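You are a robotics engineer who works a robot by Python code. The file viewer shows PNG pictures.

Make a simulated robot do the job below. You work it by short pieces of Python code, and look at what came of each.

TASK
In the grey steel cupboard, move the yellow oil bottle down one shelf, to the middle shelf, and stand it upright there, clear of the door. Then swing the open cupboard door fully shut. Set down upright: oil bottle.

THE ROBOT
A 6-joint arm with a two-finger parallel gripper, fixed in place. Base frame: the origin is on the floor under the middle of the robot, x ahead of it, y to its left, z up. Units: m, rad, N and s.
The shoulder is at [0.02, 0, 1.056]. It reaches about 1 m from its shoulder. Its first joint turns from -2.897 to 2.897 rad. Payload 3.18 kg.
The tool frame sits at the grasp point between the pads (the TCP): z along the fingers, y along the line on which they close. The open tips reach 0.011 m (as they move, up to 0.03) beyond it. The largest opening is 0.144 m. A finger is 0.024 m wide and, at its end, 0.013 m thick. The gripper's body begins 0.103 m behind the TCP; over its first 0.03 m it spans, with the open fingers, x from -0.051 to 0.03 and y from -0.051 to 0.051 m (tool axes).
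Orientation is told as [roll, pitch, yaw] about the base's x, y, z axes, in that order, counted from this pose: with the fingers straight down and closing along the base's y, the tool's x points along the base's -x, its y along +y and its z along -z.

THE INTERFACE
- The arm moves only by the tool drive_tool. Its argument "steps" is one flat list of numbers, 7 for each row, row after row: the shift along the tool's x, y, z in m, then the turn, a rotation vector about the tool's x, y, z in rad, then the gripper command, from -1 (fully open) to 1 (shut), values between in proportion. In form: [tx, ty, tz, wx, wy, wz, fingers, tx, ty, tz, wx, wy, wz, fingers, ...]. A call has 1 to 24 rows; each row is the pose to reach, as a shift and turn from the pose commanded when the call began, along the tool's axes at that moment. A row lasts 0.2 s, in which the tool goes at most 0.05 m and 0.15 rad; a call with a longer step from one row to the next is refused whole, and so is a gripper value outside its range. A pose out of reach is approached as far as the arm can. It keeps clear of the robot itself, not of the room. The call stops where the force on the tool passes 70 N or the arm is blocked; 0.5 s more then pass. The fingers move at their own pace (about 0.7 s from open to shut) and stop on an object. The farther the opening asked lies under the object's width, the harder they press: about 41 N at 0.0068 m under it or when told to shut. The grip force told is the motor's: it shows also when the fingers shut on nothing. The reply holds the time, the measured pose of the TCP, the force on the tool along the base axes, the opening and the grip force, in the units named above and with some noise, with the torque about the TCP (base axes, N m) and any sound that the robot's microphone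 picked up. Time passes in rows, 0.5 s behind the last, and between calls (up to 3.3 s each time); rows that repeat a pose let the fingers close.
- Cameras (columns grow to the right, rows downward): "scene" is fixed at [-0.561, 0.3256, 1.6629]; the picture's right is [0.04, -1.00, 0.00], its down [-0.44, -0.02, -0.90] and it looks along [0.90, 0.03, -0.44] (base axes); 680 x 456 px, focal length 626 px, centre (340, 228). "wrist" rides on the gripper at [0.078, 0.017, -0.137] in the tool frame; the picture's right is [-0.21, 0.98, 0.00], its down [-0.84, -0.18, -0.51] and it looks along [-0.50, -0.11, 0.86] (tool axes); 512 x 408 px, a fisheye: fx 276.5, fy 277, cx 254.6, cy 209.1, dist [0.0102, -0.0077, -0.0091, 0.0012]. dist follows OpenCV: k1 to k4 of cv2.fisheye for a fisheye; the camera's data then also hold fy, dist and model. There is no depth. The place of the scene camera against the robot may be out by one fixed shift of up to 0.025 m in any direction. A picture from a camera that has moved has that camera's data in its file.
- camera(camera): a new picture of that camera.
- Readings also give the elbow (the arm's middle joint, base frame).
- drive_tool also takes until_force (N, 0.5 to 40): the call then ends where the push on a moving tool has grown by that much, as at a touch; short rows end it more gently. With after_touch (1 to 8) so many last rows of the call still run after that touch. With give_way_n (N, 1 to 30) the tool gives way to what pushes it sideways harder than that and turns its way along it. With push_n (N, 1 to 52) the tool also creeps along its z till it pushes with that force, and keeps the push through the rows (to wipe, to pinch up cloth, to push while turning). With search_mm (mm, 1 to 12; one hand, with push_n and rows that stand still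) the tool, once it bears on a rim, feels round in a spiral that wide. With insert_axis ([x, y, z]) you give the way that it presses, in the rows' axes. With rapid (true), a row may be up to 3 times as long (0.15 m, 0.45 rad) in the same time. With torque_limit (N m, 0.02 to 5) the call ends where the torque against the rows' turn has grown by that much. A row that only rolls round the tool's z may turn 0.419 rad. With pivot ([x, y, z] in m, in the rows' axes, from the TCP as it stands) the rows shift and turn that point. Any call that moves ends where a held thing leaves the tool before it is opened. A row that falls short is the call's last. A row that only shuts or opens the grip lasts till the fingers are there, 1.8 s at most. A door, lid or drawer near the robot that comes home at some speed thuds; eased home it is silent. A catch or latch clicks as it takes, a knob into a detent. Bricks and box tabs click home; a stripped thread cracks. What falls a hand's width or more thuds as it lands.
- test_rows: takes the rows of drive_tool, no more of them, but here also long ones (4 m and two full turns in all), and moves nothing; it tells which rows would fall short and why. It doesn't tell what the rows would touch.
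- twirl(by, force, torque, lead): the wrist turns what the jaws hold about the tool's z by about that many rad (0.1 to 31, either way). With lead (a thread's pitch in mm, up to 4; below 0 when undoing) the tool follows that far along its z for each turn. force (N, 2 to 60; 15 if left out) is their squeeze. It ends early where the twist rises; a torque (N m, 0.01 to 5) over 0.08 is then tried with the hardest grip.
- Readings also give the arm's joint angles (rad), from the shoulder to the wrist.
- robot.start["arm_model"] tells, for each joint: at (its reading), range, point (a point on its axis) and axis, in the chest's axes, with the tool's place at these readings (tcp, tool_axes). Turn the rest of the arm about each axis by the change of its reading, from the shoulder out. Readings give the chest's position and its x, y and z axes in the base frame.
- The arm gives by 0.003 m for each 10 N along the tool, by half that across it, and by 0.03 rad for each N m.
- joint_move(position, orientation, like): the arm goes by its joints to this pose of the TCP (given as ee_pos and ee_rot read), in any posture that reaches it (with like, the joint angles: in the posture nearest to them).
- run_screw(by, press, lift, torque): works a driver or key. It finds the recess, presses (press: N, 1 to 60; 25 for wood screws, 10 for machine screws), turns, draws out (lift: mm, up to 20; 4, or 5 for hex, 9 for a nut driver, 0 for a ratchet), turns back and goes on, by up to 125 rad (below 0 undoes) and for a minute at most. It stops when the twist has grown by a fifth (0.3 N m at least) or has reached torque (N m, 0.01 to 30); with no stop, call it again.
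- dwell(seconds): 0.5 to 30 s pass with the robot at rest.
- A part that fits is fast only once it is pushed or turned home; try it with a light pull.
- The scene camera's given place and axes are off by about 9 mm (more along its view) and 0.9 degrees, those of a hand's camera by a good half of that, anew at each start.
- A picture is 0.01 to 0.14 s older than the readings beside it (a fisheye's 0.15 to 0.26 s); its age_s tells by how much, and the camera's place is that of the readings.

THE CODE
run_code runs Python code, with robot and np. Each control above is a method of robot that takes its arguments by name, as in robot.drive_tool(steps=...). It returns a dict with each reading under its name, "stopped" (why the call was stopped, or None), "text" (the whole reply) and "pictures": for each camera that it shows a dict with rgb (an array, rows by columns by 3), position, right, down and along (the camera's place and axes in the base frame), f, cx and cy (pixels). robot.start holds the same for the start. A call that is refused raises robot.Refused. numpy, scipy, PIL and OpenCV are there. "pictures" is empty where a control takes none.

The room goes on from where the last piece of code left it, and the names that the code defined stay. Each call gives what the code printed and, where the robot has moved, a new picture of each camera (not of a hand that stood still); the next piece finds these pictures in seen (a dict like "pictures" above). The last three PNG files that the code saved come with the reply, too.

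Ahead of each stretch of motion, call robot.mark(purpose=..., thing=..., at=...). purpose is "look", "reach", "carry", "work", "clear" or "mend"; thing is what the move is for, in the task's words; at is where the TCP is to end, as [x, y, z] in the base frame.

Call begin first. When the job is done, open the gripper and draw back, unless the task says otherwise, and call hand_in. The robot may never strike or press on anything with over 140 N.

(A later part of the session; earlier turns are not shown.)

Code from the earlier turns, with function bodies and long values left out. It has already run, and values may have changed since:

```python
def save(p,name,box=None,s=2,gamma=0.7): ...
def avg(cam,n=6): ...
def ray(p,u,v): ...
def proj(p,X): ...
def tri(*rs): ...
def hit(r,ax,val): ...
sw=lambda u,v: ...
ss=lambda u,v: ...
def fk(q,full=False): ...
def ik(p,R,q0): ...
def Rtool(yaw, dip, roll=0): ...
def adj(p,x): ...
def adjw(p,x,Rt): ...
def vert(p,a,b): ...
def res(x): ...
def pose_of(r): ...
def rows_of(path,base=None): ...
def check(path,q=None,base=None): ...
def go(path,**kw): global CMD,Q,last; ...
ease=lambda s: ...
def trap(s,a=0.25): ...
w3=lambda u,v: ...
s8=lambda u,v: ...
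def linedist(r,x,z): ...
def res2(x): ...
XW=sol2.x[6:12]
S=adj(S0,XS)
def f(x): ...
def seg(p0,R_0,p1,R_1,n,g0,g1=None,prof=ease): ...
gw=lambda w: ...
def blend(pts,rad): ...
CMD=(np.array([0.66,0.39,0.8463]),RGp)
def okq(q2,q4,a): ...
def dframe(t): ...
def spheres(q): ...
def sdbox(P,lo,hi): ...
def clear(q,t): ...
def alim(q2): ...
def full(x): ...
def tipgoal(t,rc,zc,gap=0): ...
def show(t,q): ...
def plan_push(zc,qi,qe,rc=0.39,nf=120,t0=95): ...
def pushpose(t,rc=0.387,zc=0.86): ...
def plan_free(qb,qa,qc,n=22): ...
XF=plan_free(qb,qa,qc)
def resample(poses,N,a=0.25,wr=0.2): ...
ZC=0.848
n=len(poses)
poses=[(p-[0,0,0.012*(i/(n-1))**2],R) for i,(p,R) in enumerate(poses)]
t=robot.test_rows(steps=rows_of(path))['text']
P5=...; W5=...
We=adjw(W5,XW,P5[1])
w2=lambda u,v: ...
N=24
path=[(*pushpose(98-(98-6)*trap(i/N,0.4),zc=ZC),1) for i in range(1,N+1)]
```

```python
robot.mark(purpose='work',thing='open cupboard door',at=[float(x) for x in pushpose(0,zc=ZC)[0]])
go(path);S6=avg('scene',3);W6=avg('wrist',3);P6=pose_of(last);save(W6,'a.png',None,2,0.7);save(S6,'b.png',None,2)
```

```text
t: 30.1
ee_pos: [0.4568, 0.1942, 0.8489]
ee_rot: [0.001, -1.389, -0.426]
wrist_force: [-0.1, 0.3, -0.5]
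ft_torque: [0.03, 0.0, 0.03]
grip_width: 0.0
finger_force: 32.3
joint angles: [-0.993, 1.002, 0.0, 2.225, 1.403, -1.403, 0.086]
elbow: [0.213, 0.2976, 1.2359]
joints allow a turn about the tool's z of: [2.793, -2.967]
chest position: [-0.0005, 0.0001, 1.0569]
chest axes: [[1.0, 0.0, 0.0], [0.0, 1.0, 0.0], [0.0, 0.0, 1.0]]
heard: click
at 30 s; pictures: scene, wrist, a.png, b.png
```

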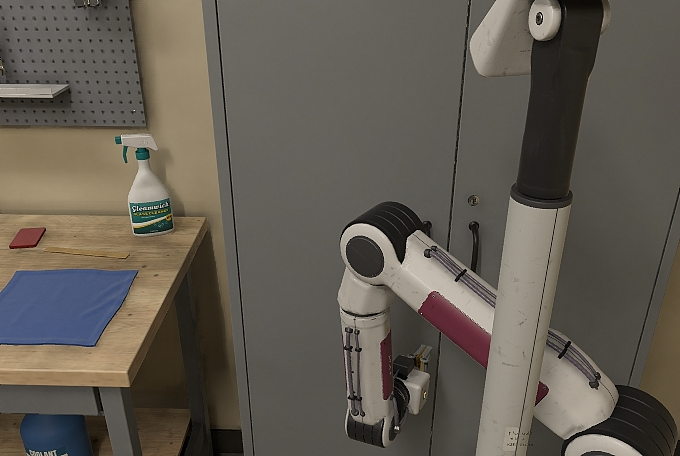

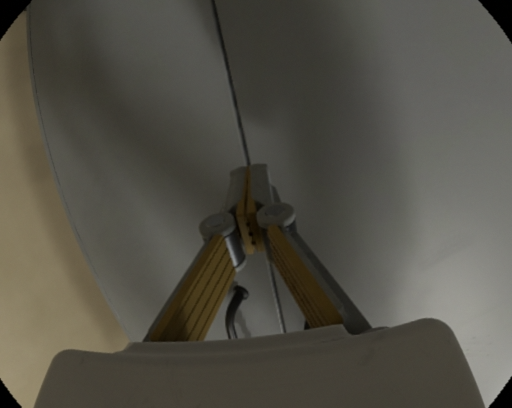

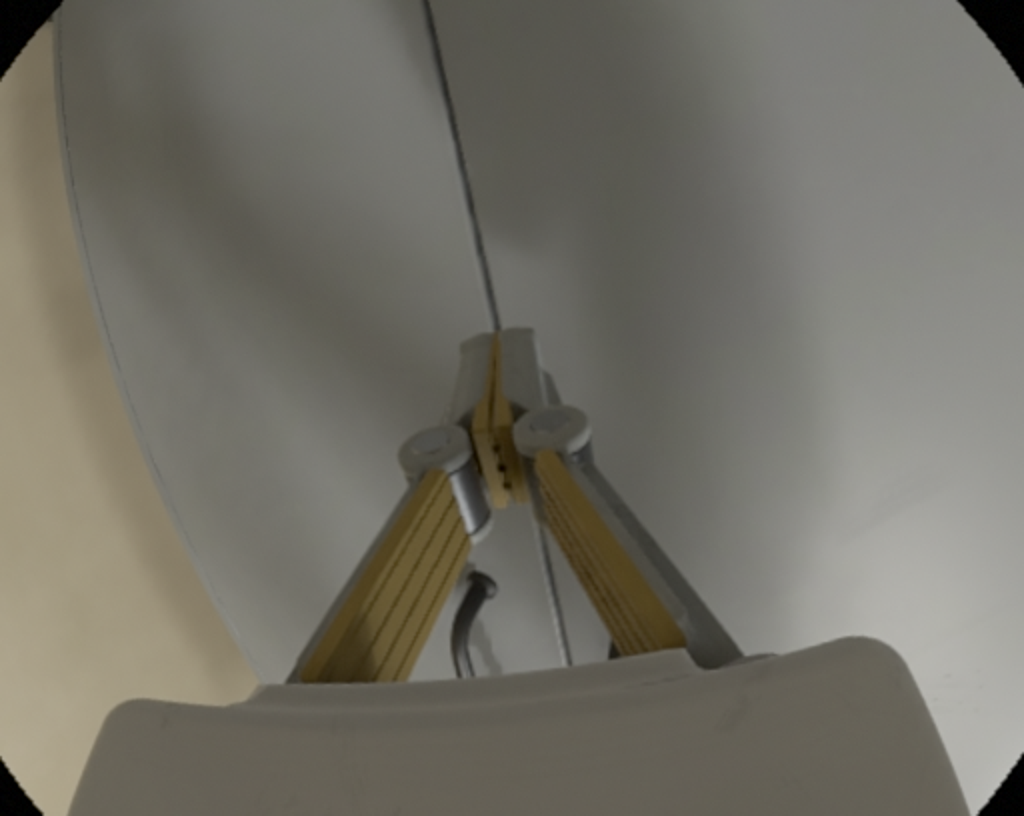

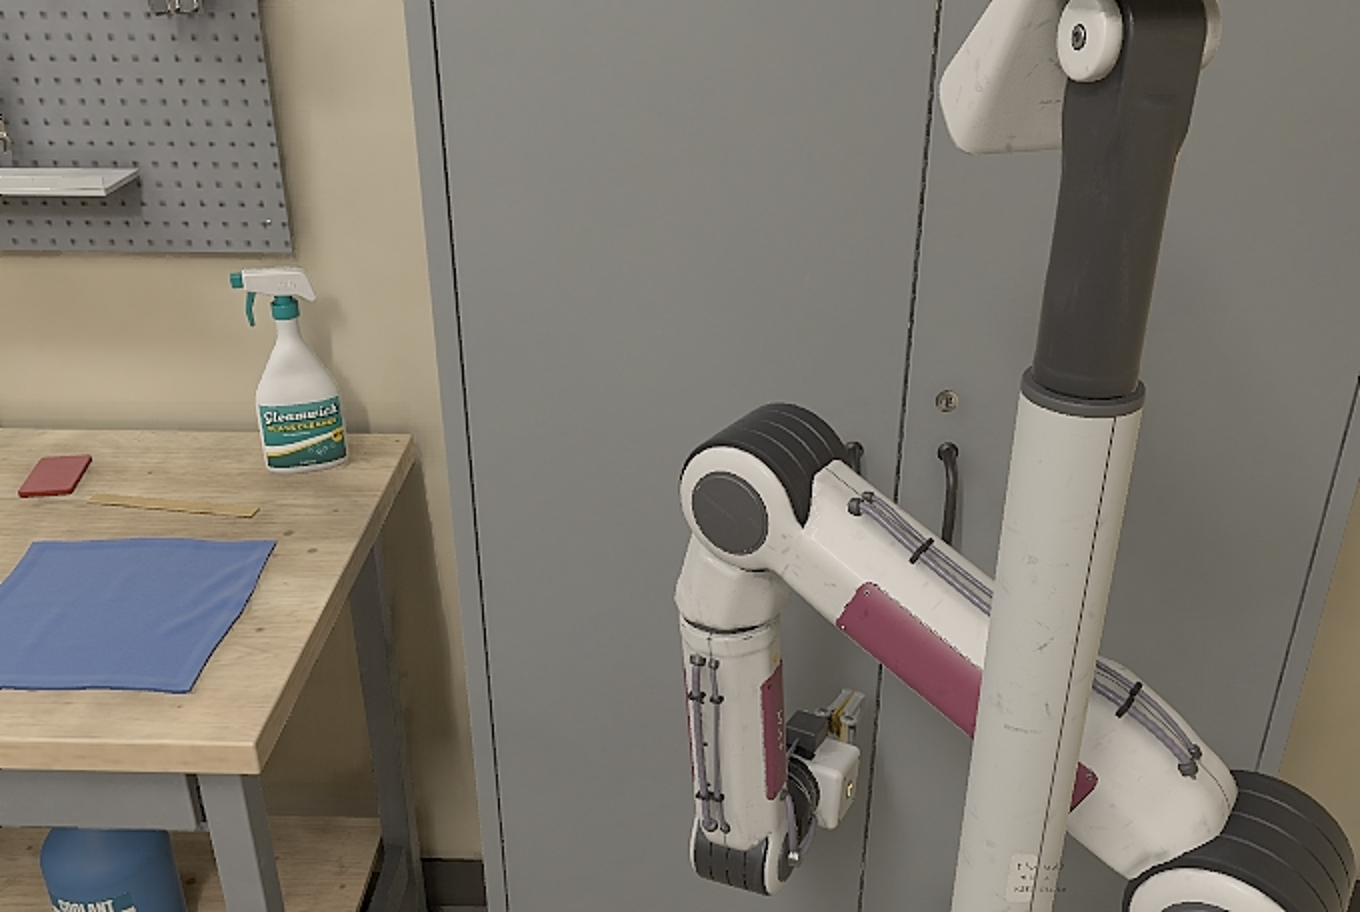

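```python
S6=avg('scene',6)
save(S6,'a.png',(410,190,500,260),12);save(W6,'b.png',(190,0,290,100),10);save(W6,'c.png',(215,265,325,350),10)
a=hit(ray(S,473.5,221),0,0.53);print(a,[ (dx,proj(S,[0.53-dx,a[1]+0.093,a[2]])) for dx in (0,0.005,0.01)])
```

```text
[0.53   0.1044 1.1153] [(0, array([425.3003, 220.4603])), (0.005, array([425.5508, 221.5915])), (0.01, array([425.8031, 222.7311]))]
at 30 s; pictures: a.png, b.png, c.png
```

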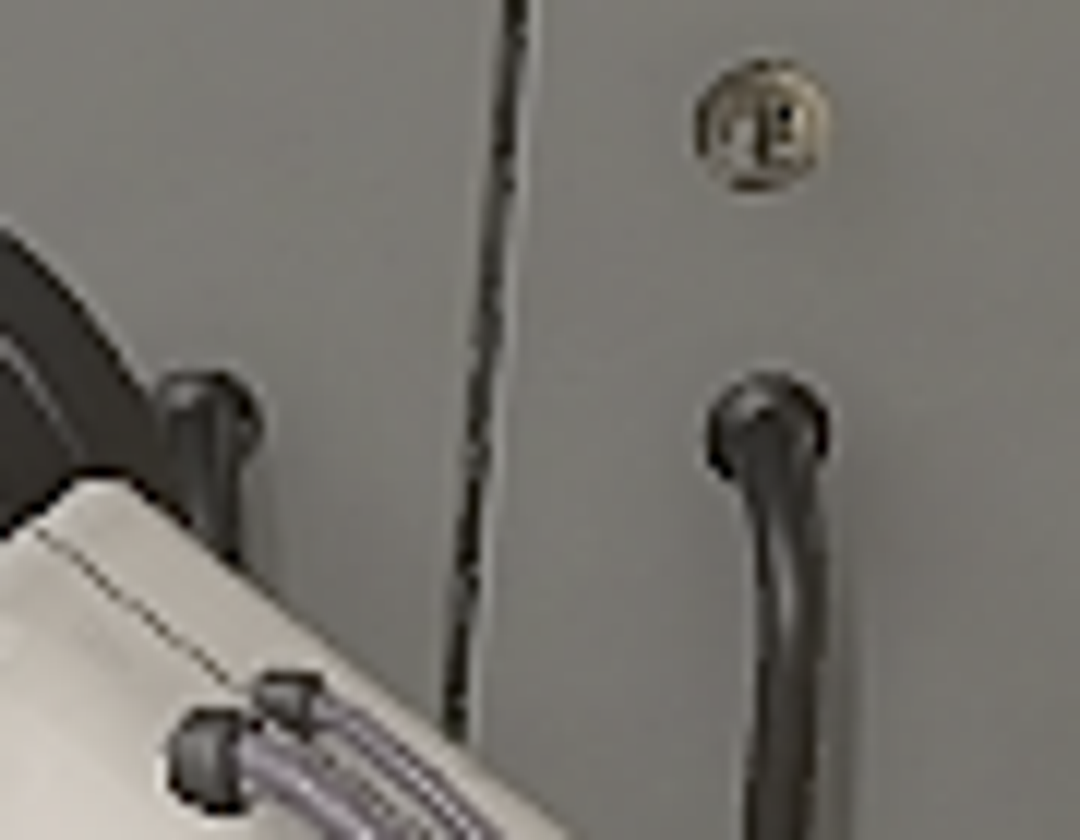

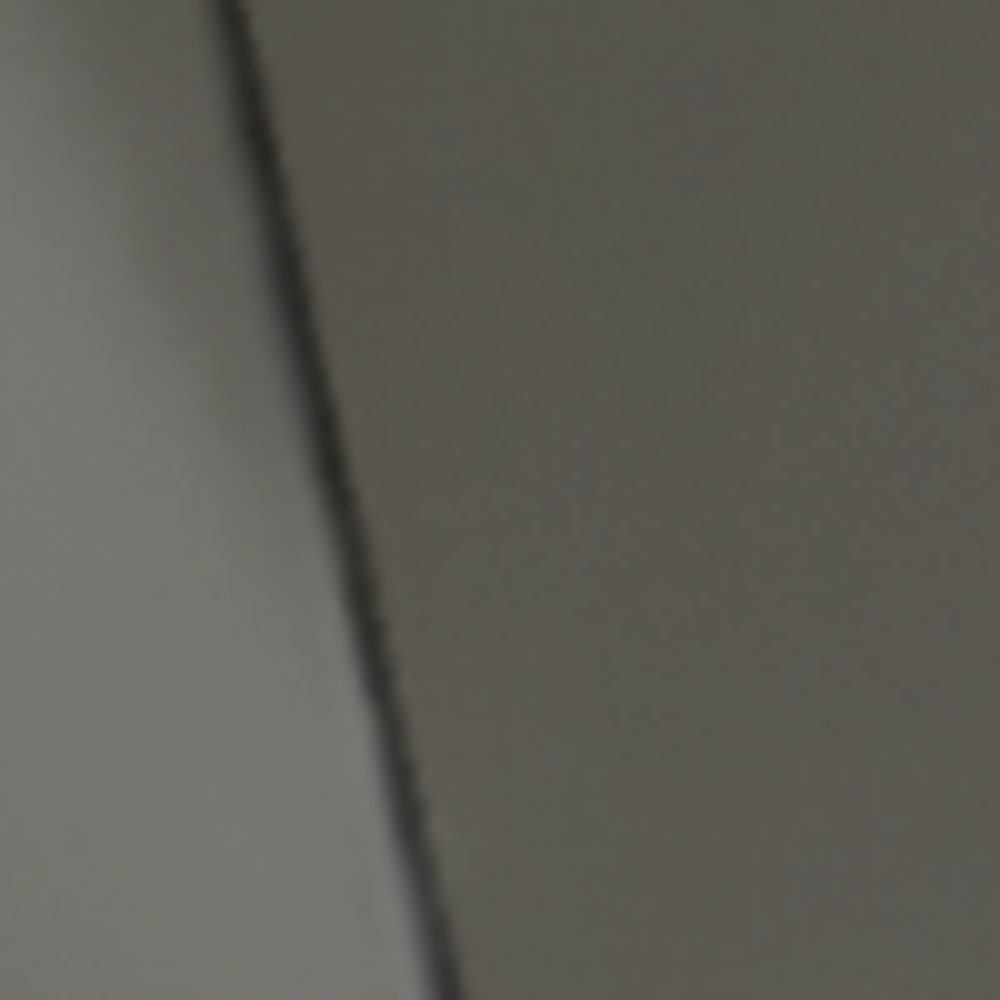

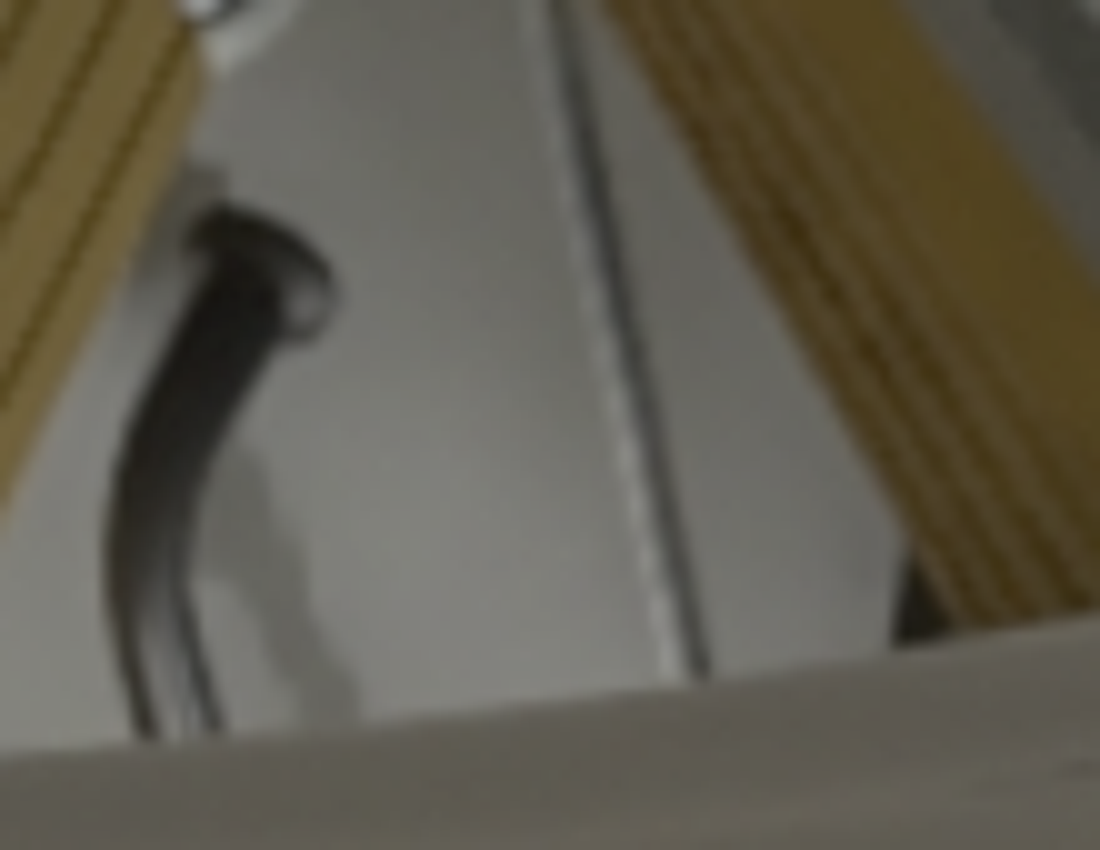

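```python
pe=CMD[0]-0.08*CMD[1][:,2]
path=seg(*CMD,pe,CMD[1],6,1,-1)
t=robot.test_rows(steps=rows_of(path))['text'];print(t)
if 'every row' in t:
    robot.mark(purpose='clear',thing='cupboard door',at=[float(x) for x in pe]);go(path)
```

```text
every row is in reach
t: 31.7
ee_pos: [0.3852, 0.226, 0.8645]
ee_rot: [0.008, -1.389, -0.428]
wrist_force: [0.2, 0.4, -0.2]
ft_torque: [-0.01, 0.0, 0.01]
grip_width: 0.1441
finger_force: 0.1
joint angles: [-1.21, 0.958, 0.0, 2.26, 1.614, -1.386, 0.08]
elbow: [0.1429, 0.3195, 1.2512]
joints allow a turn about the tool's z of: [2.793, -2.967]
chest position: [-0.0005, 0.0001, 1.0569]
chest axes: [[1.0, 0.0, 0.0], [0.0, 1.0, 0.0], [0.0, 0.0, 1.0]]
at 32 s; pictures: scene, wrist
```

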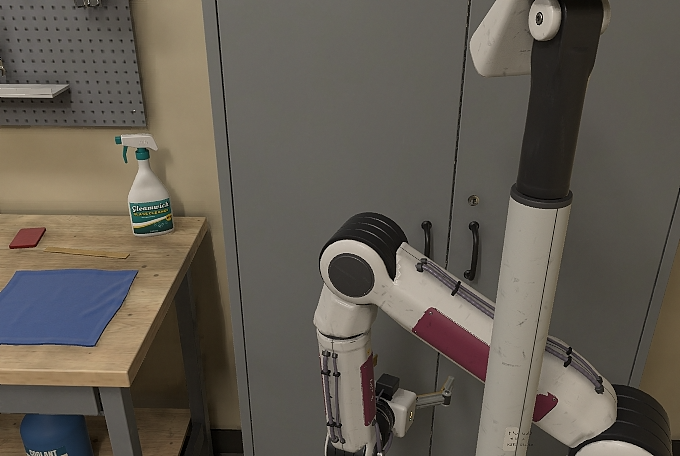

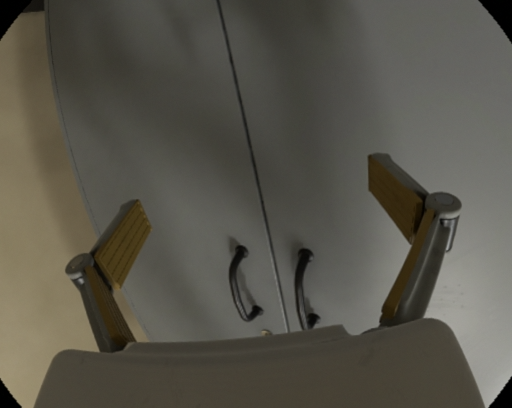

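Request:
hand_in()

```text
Handed in.
```

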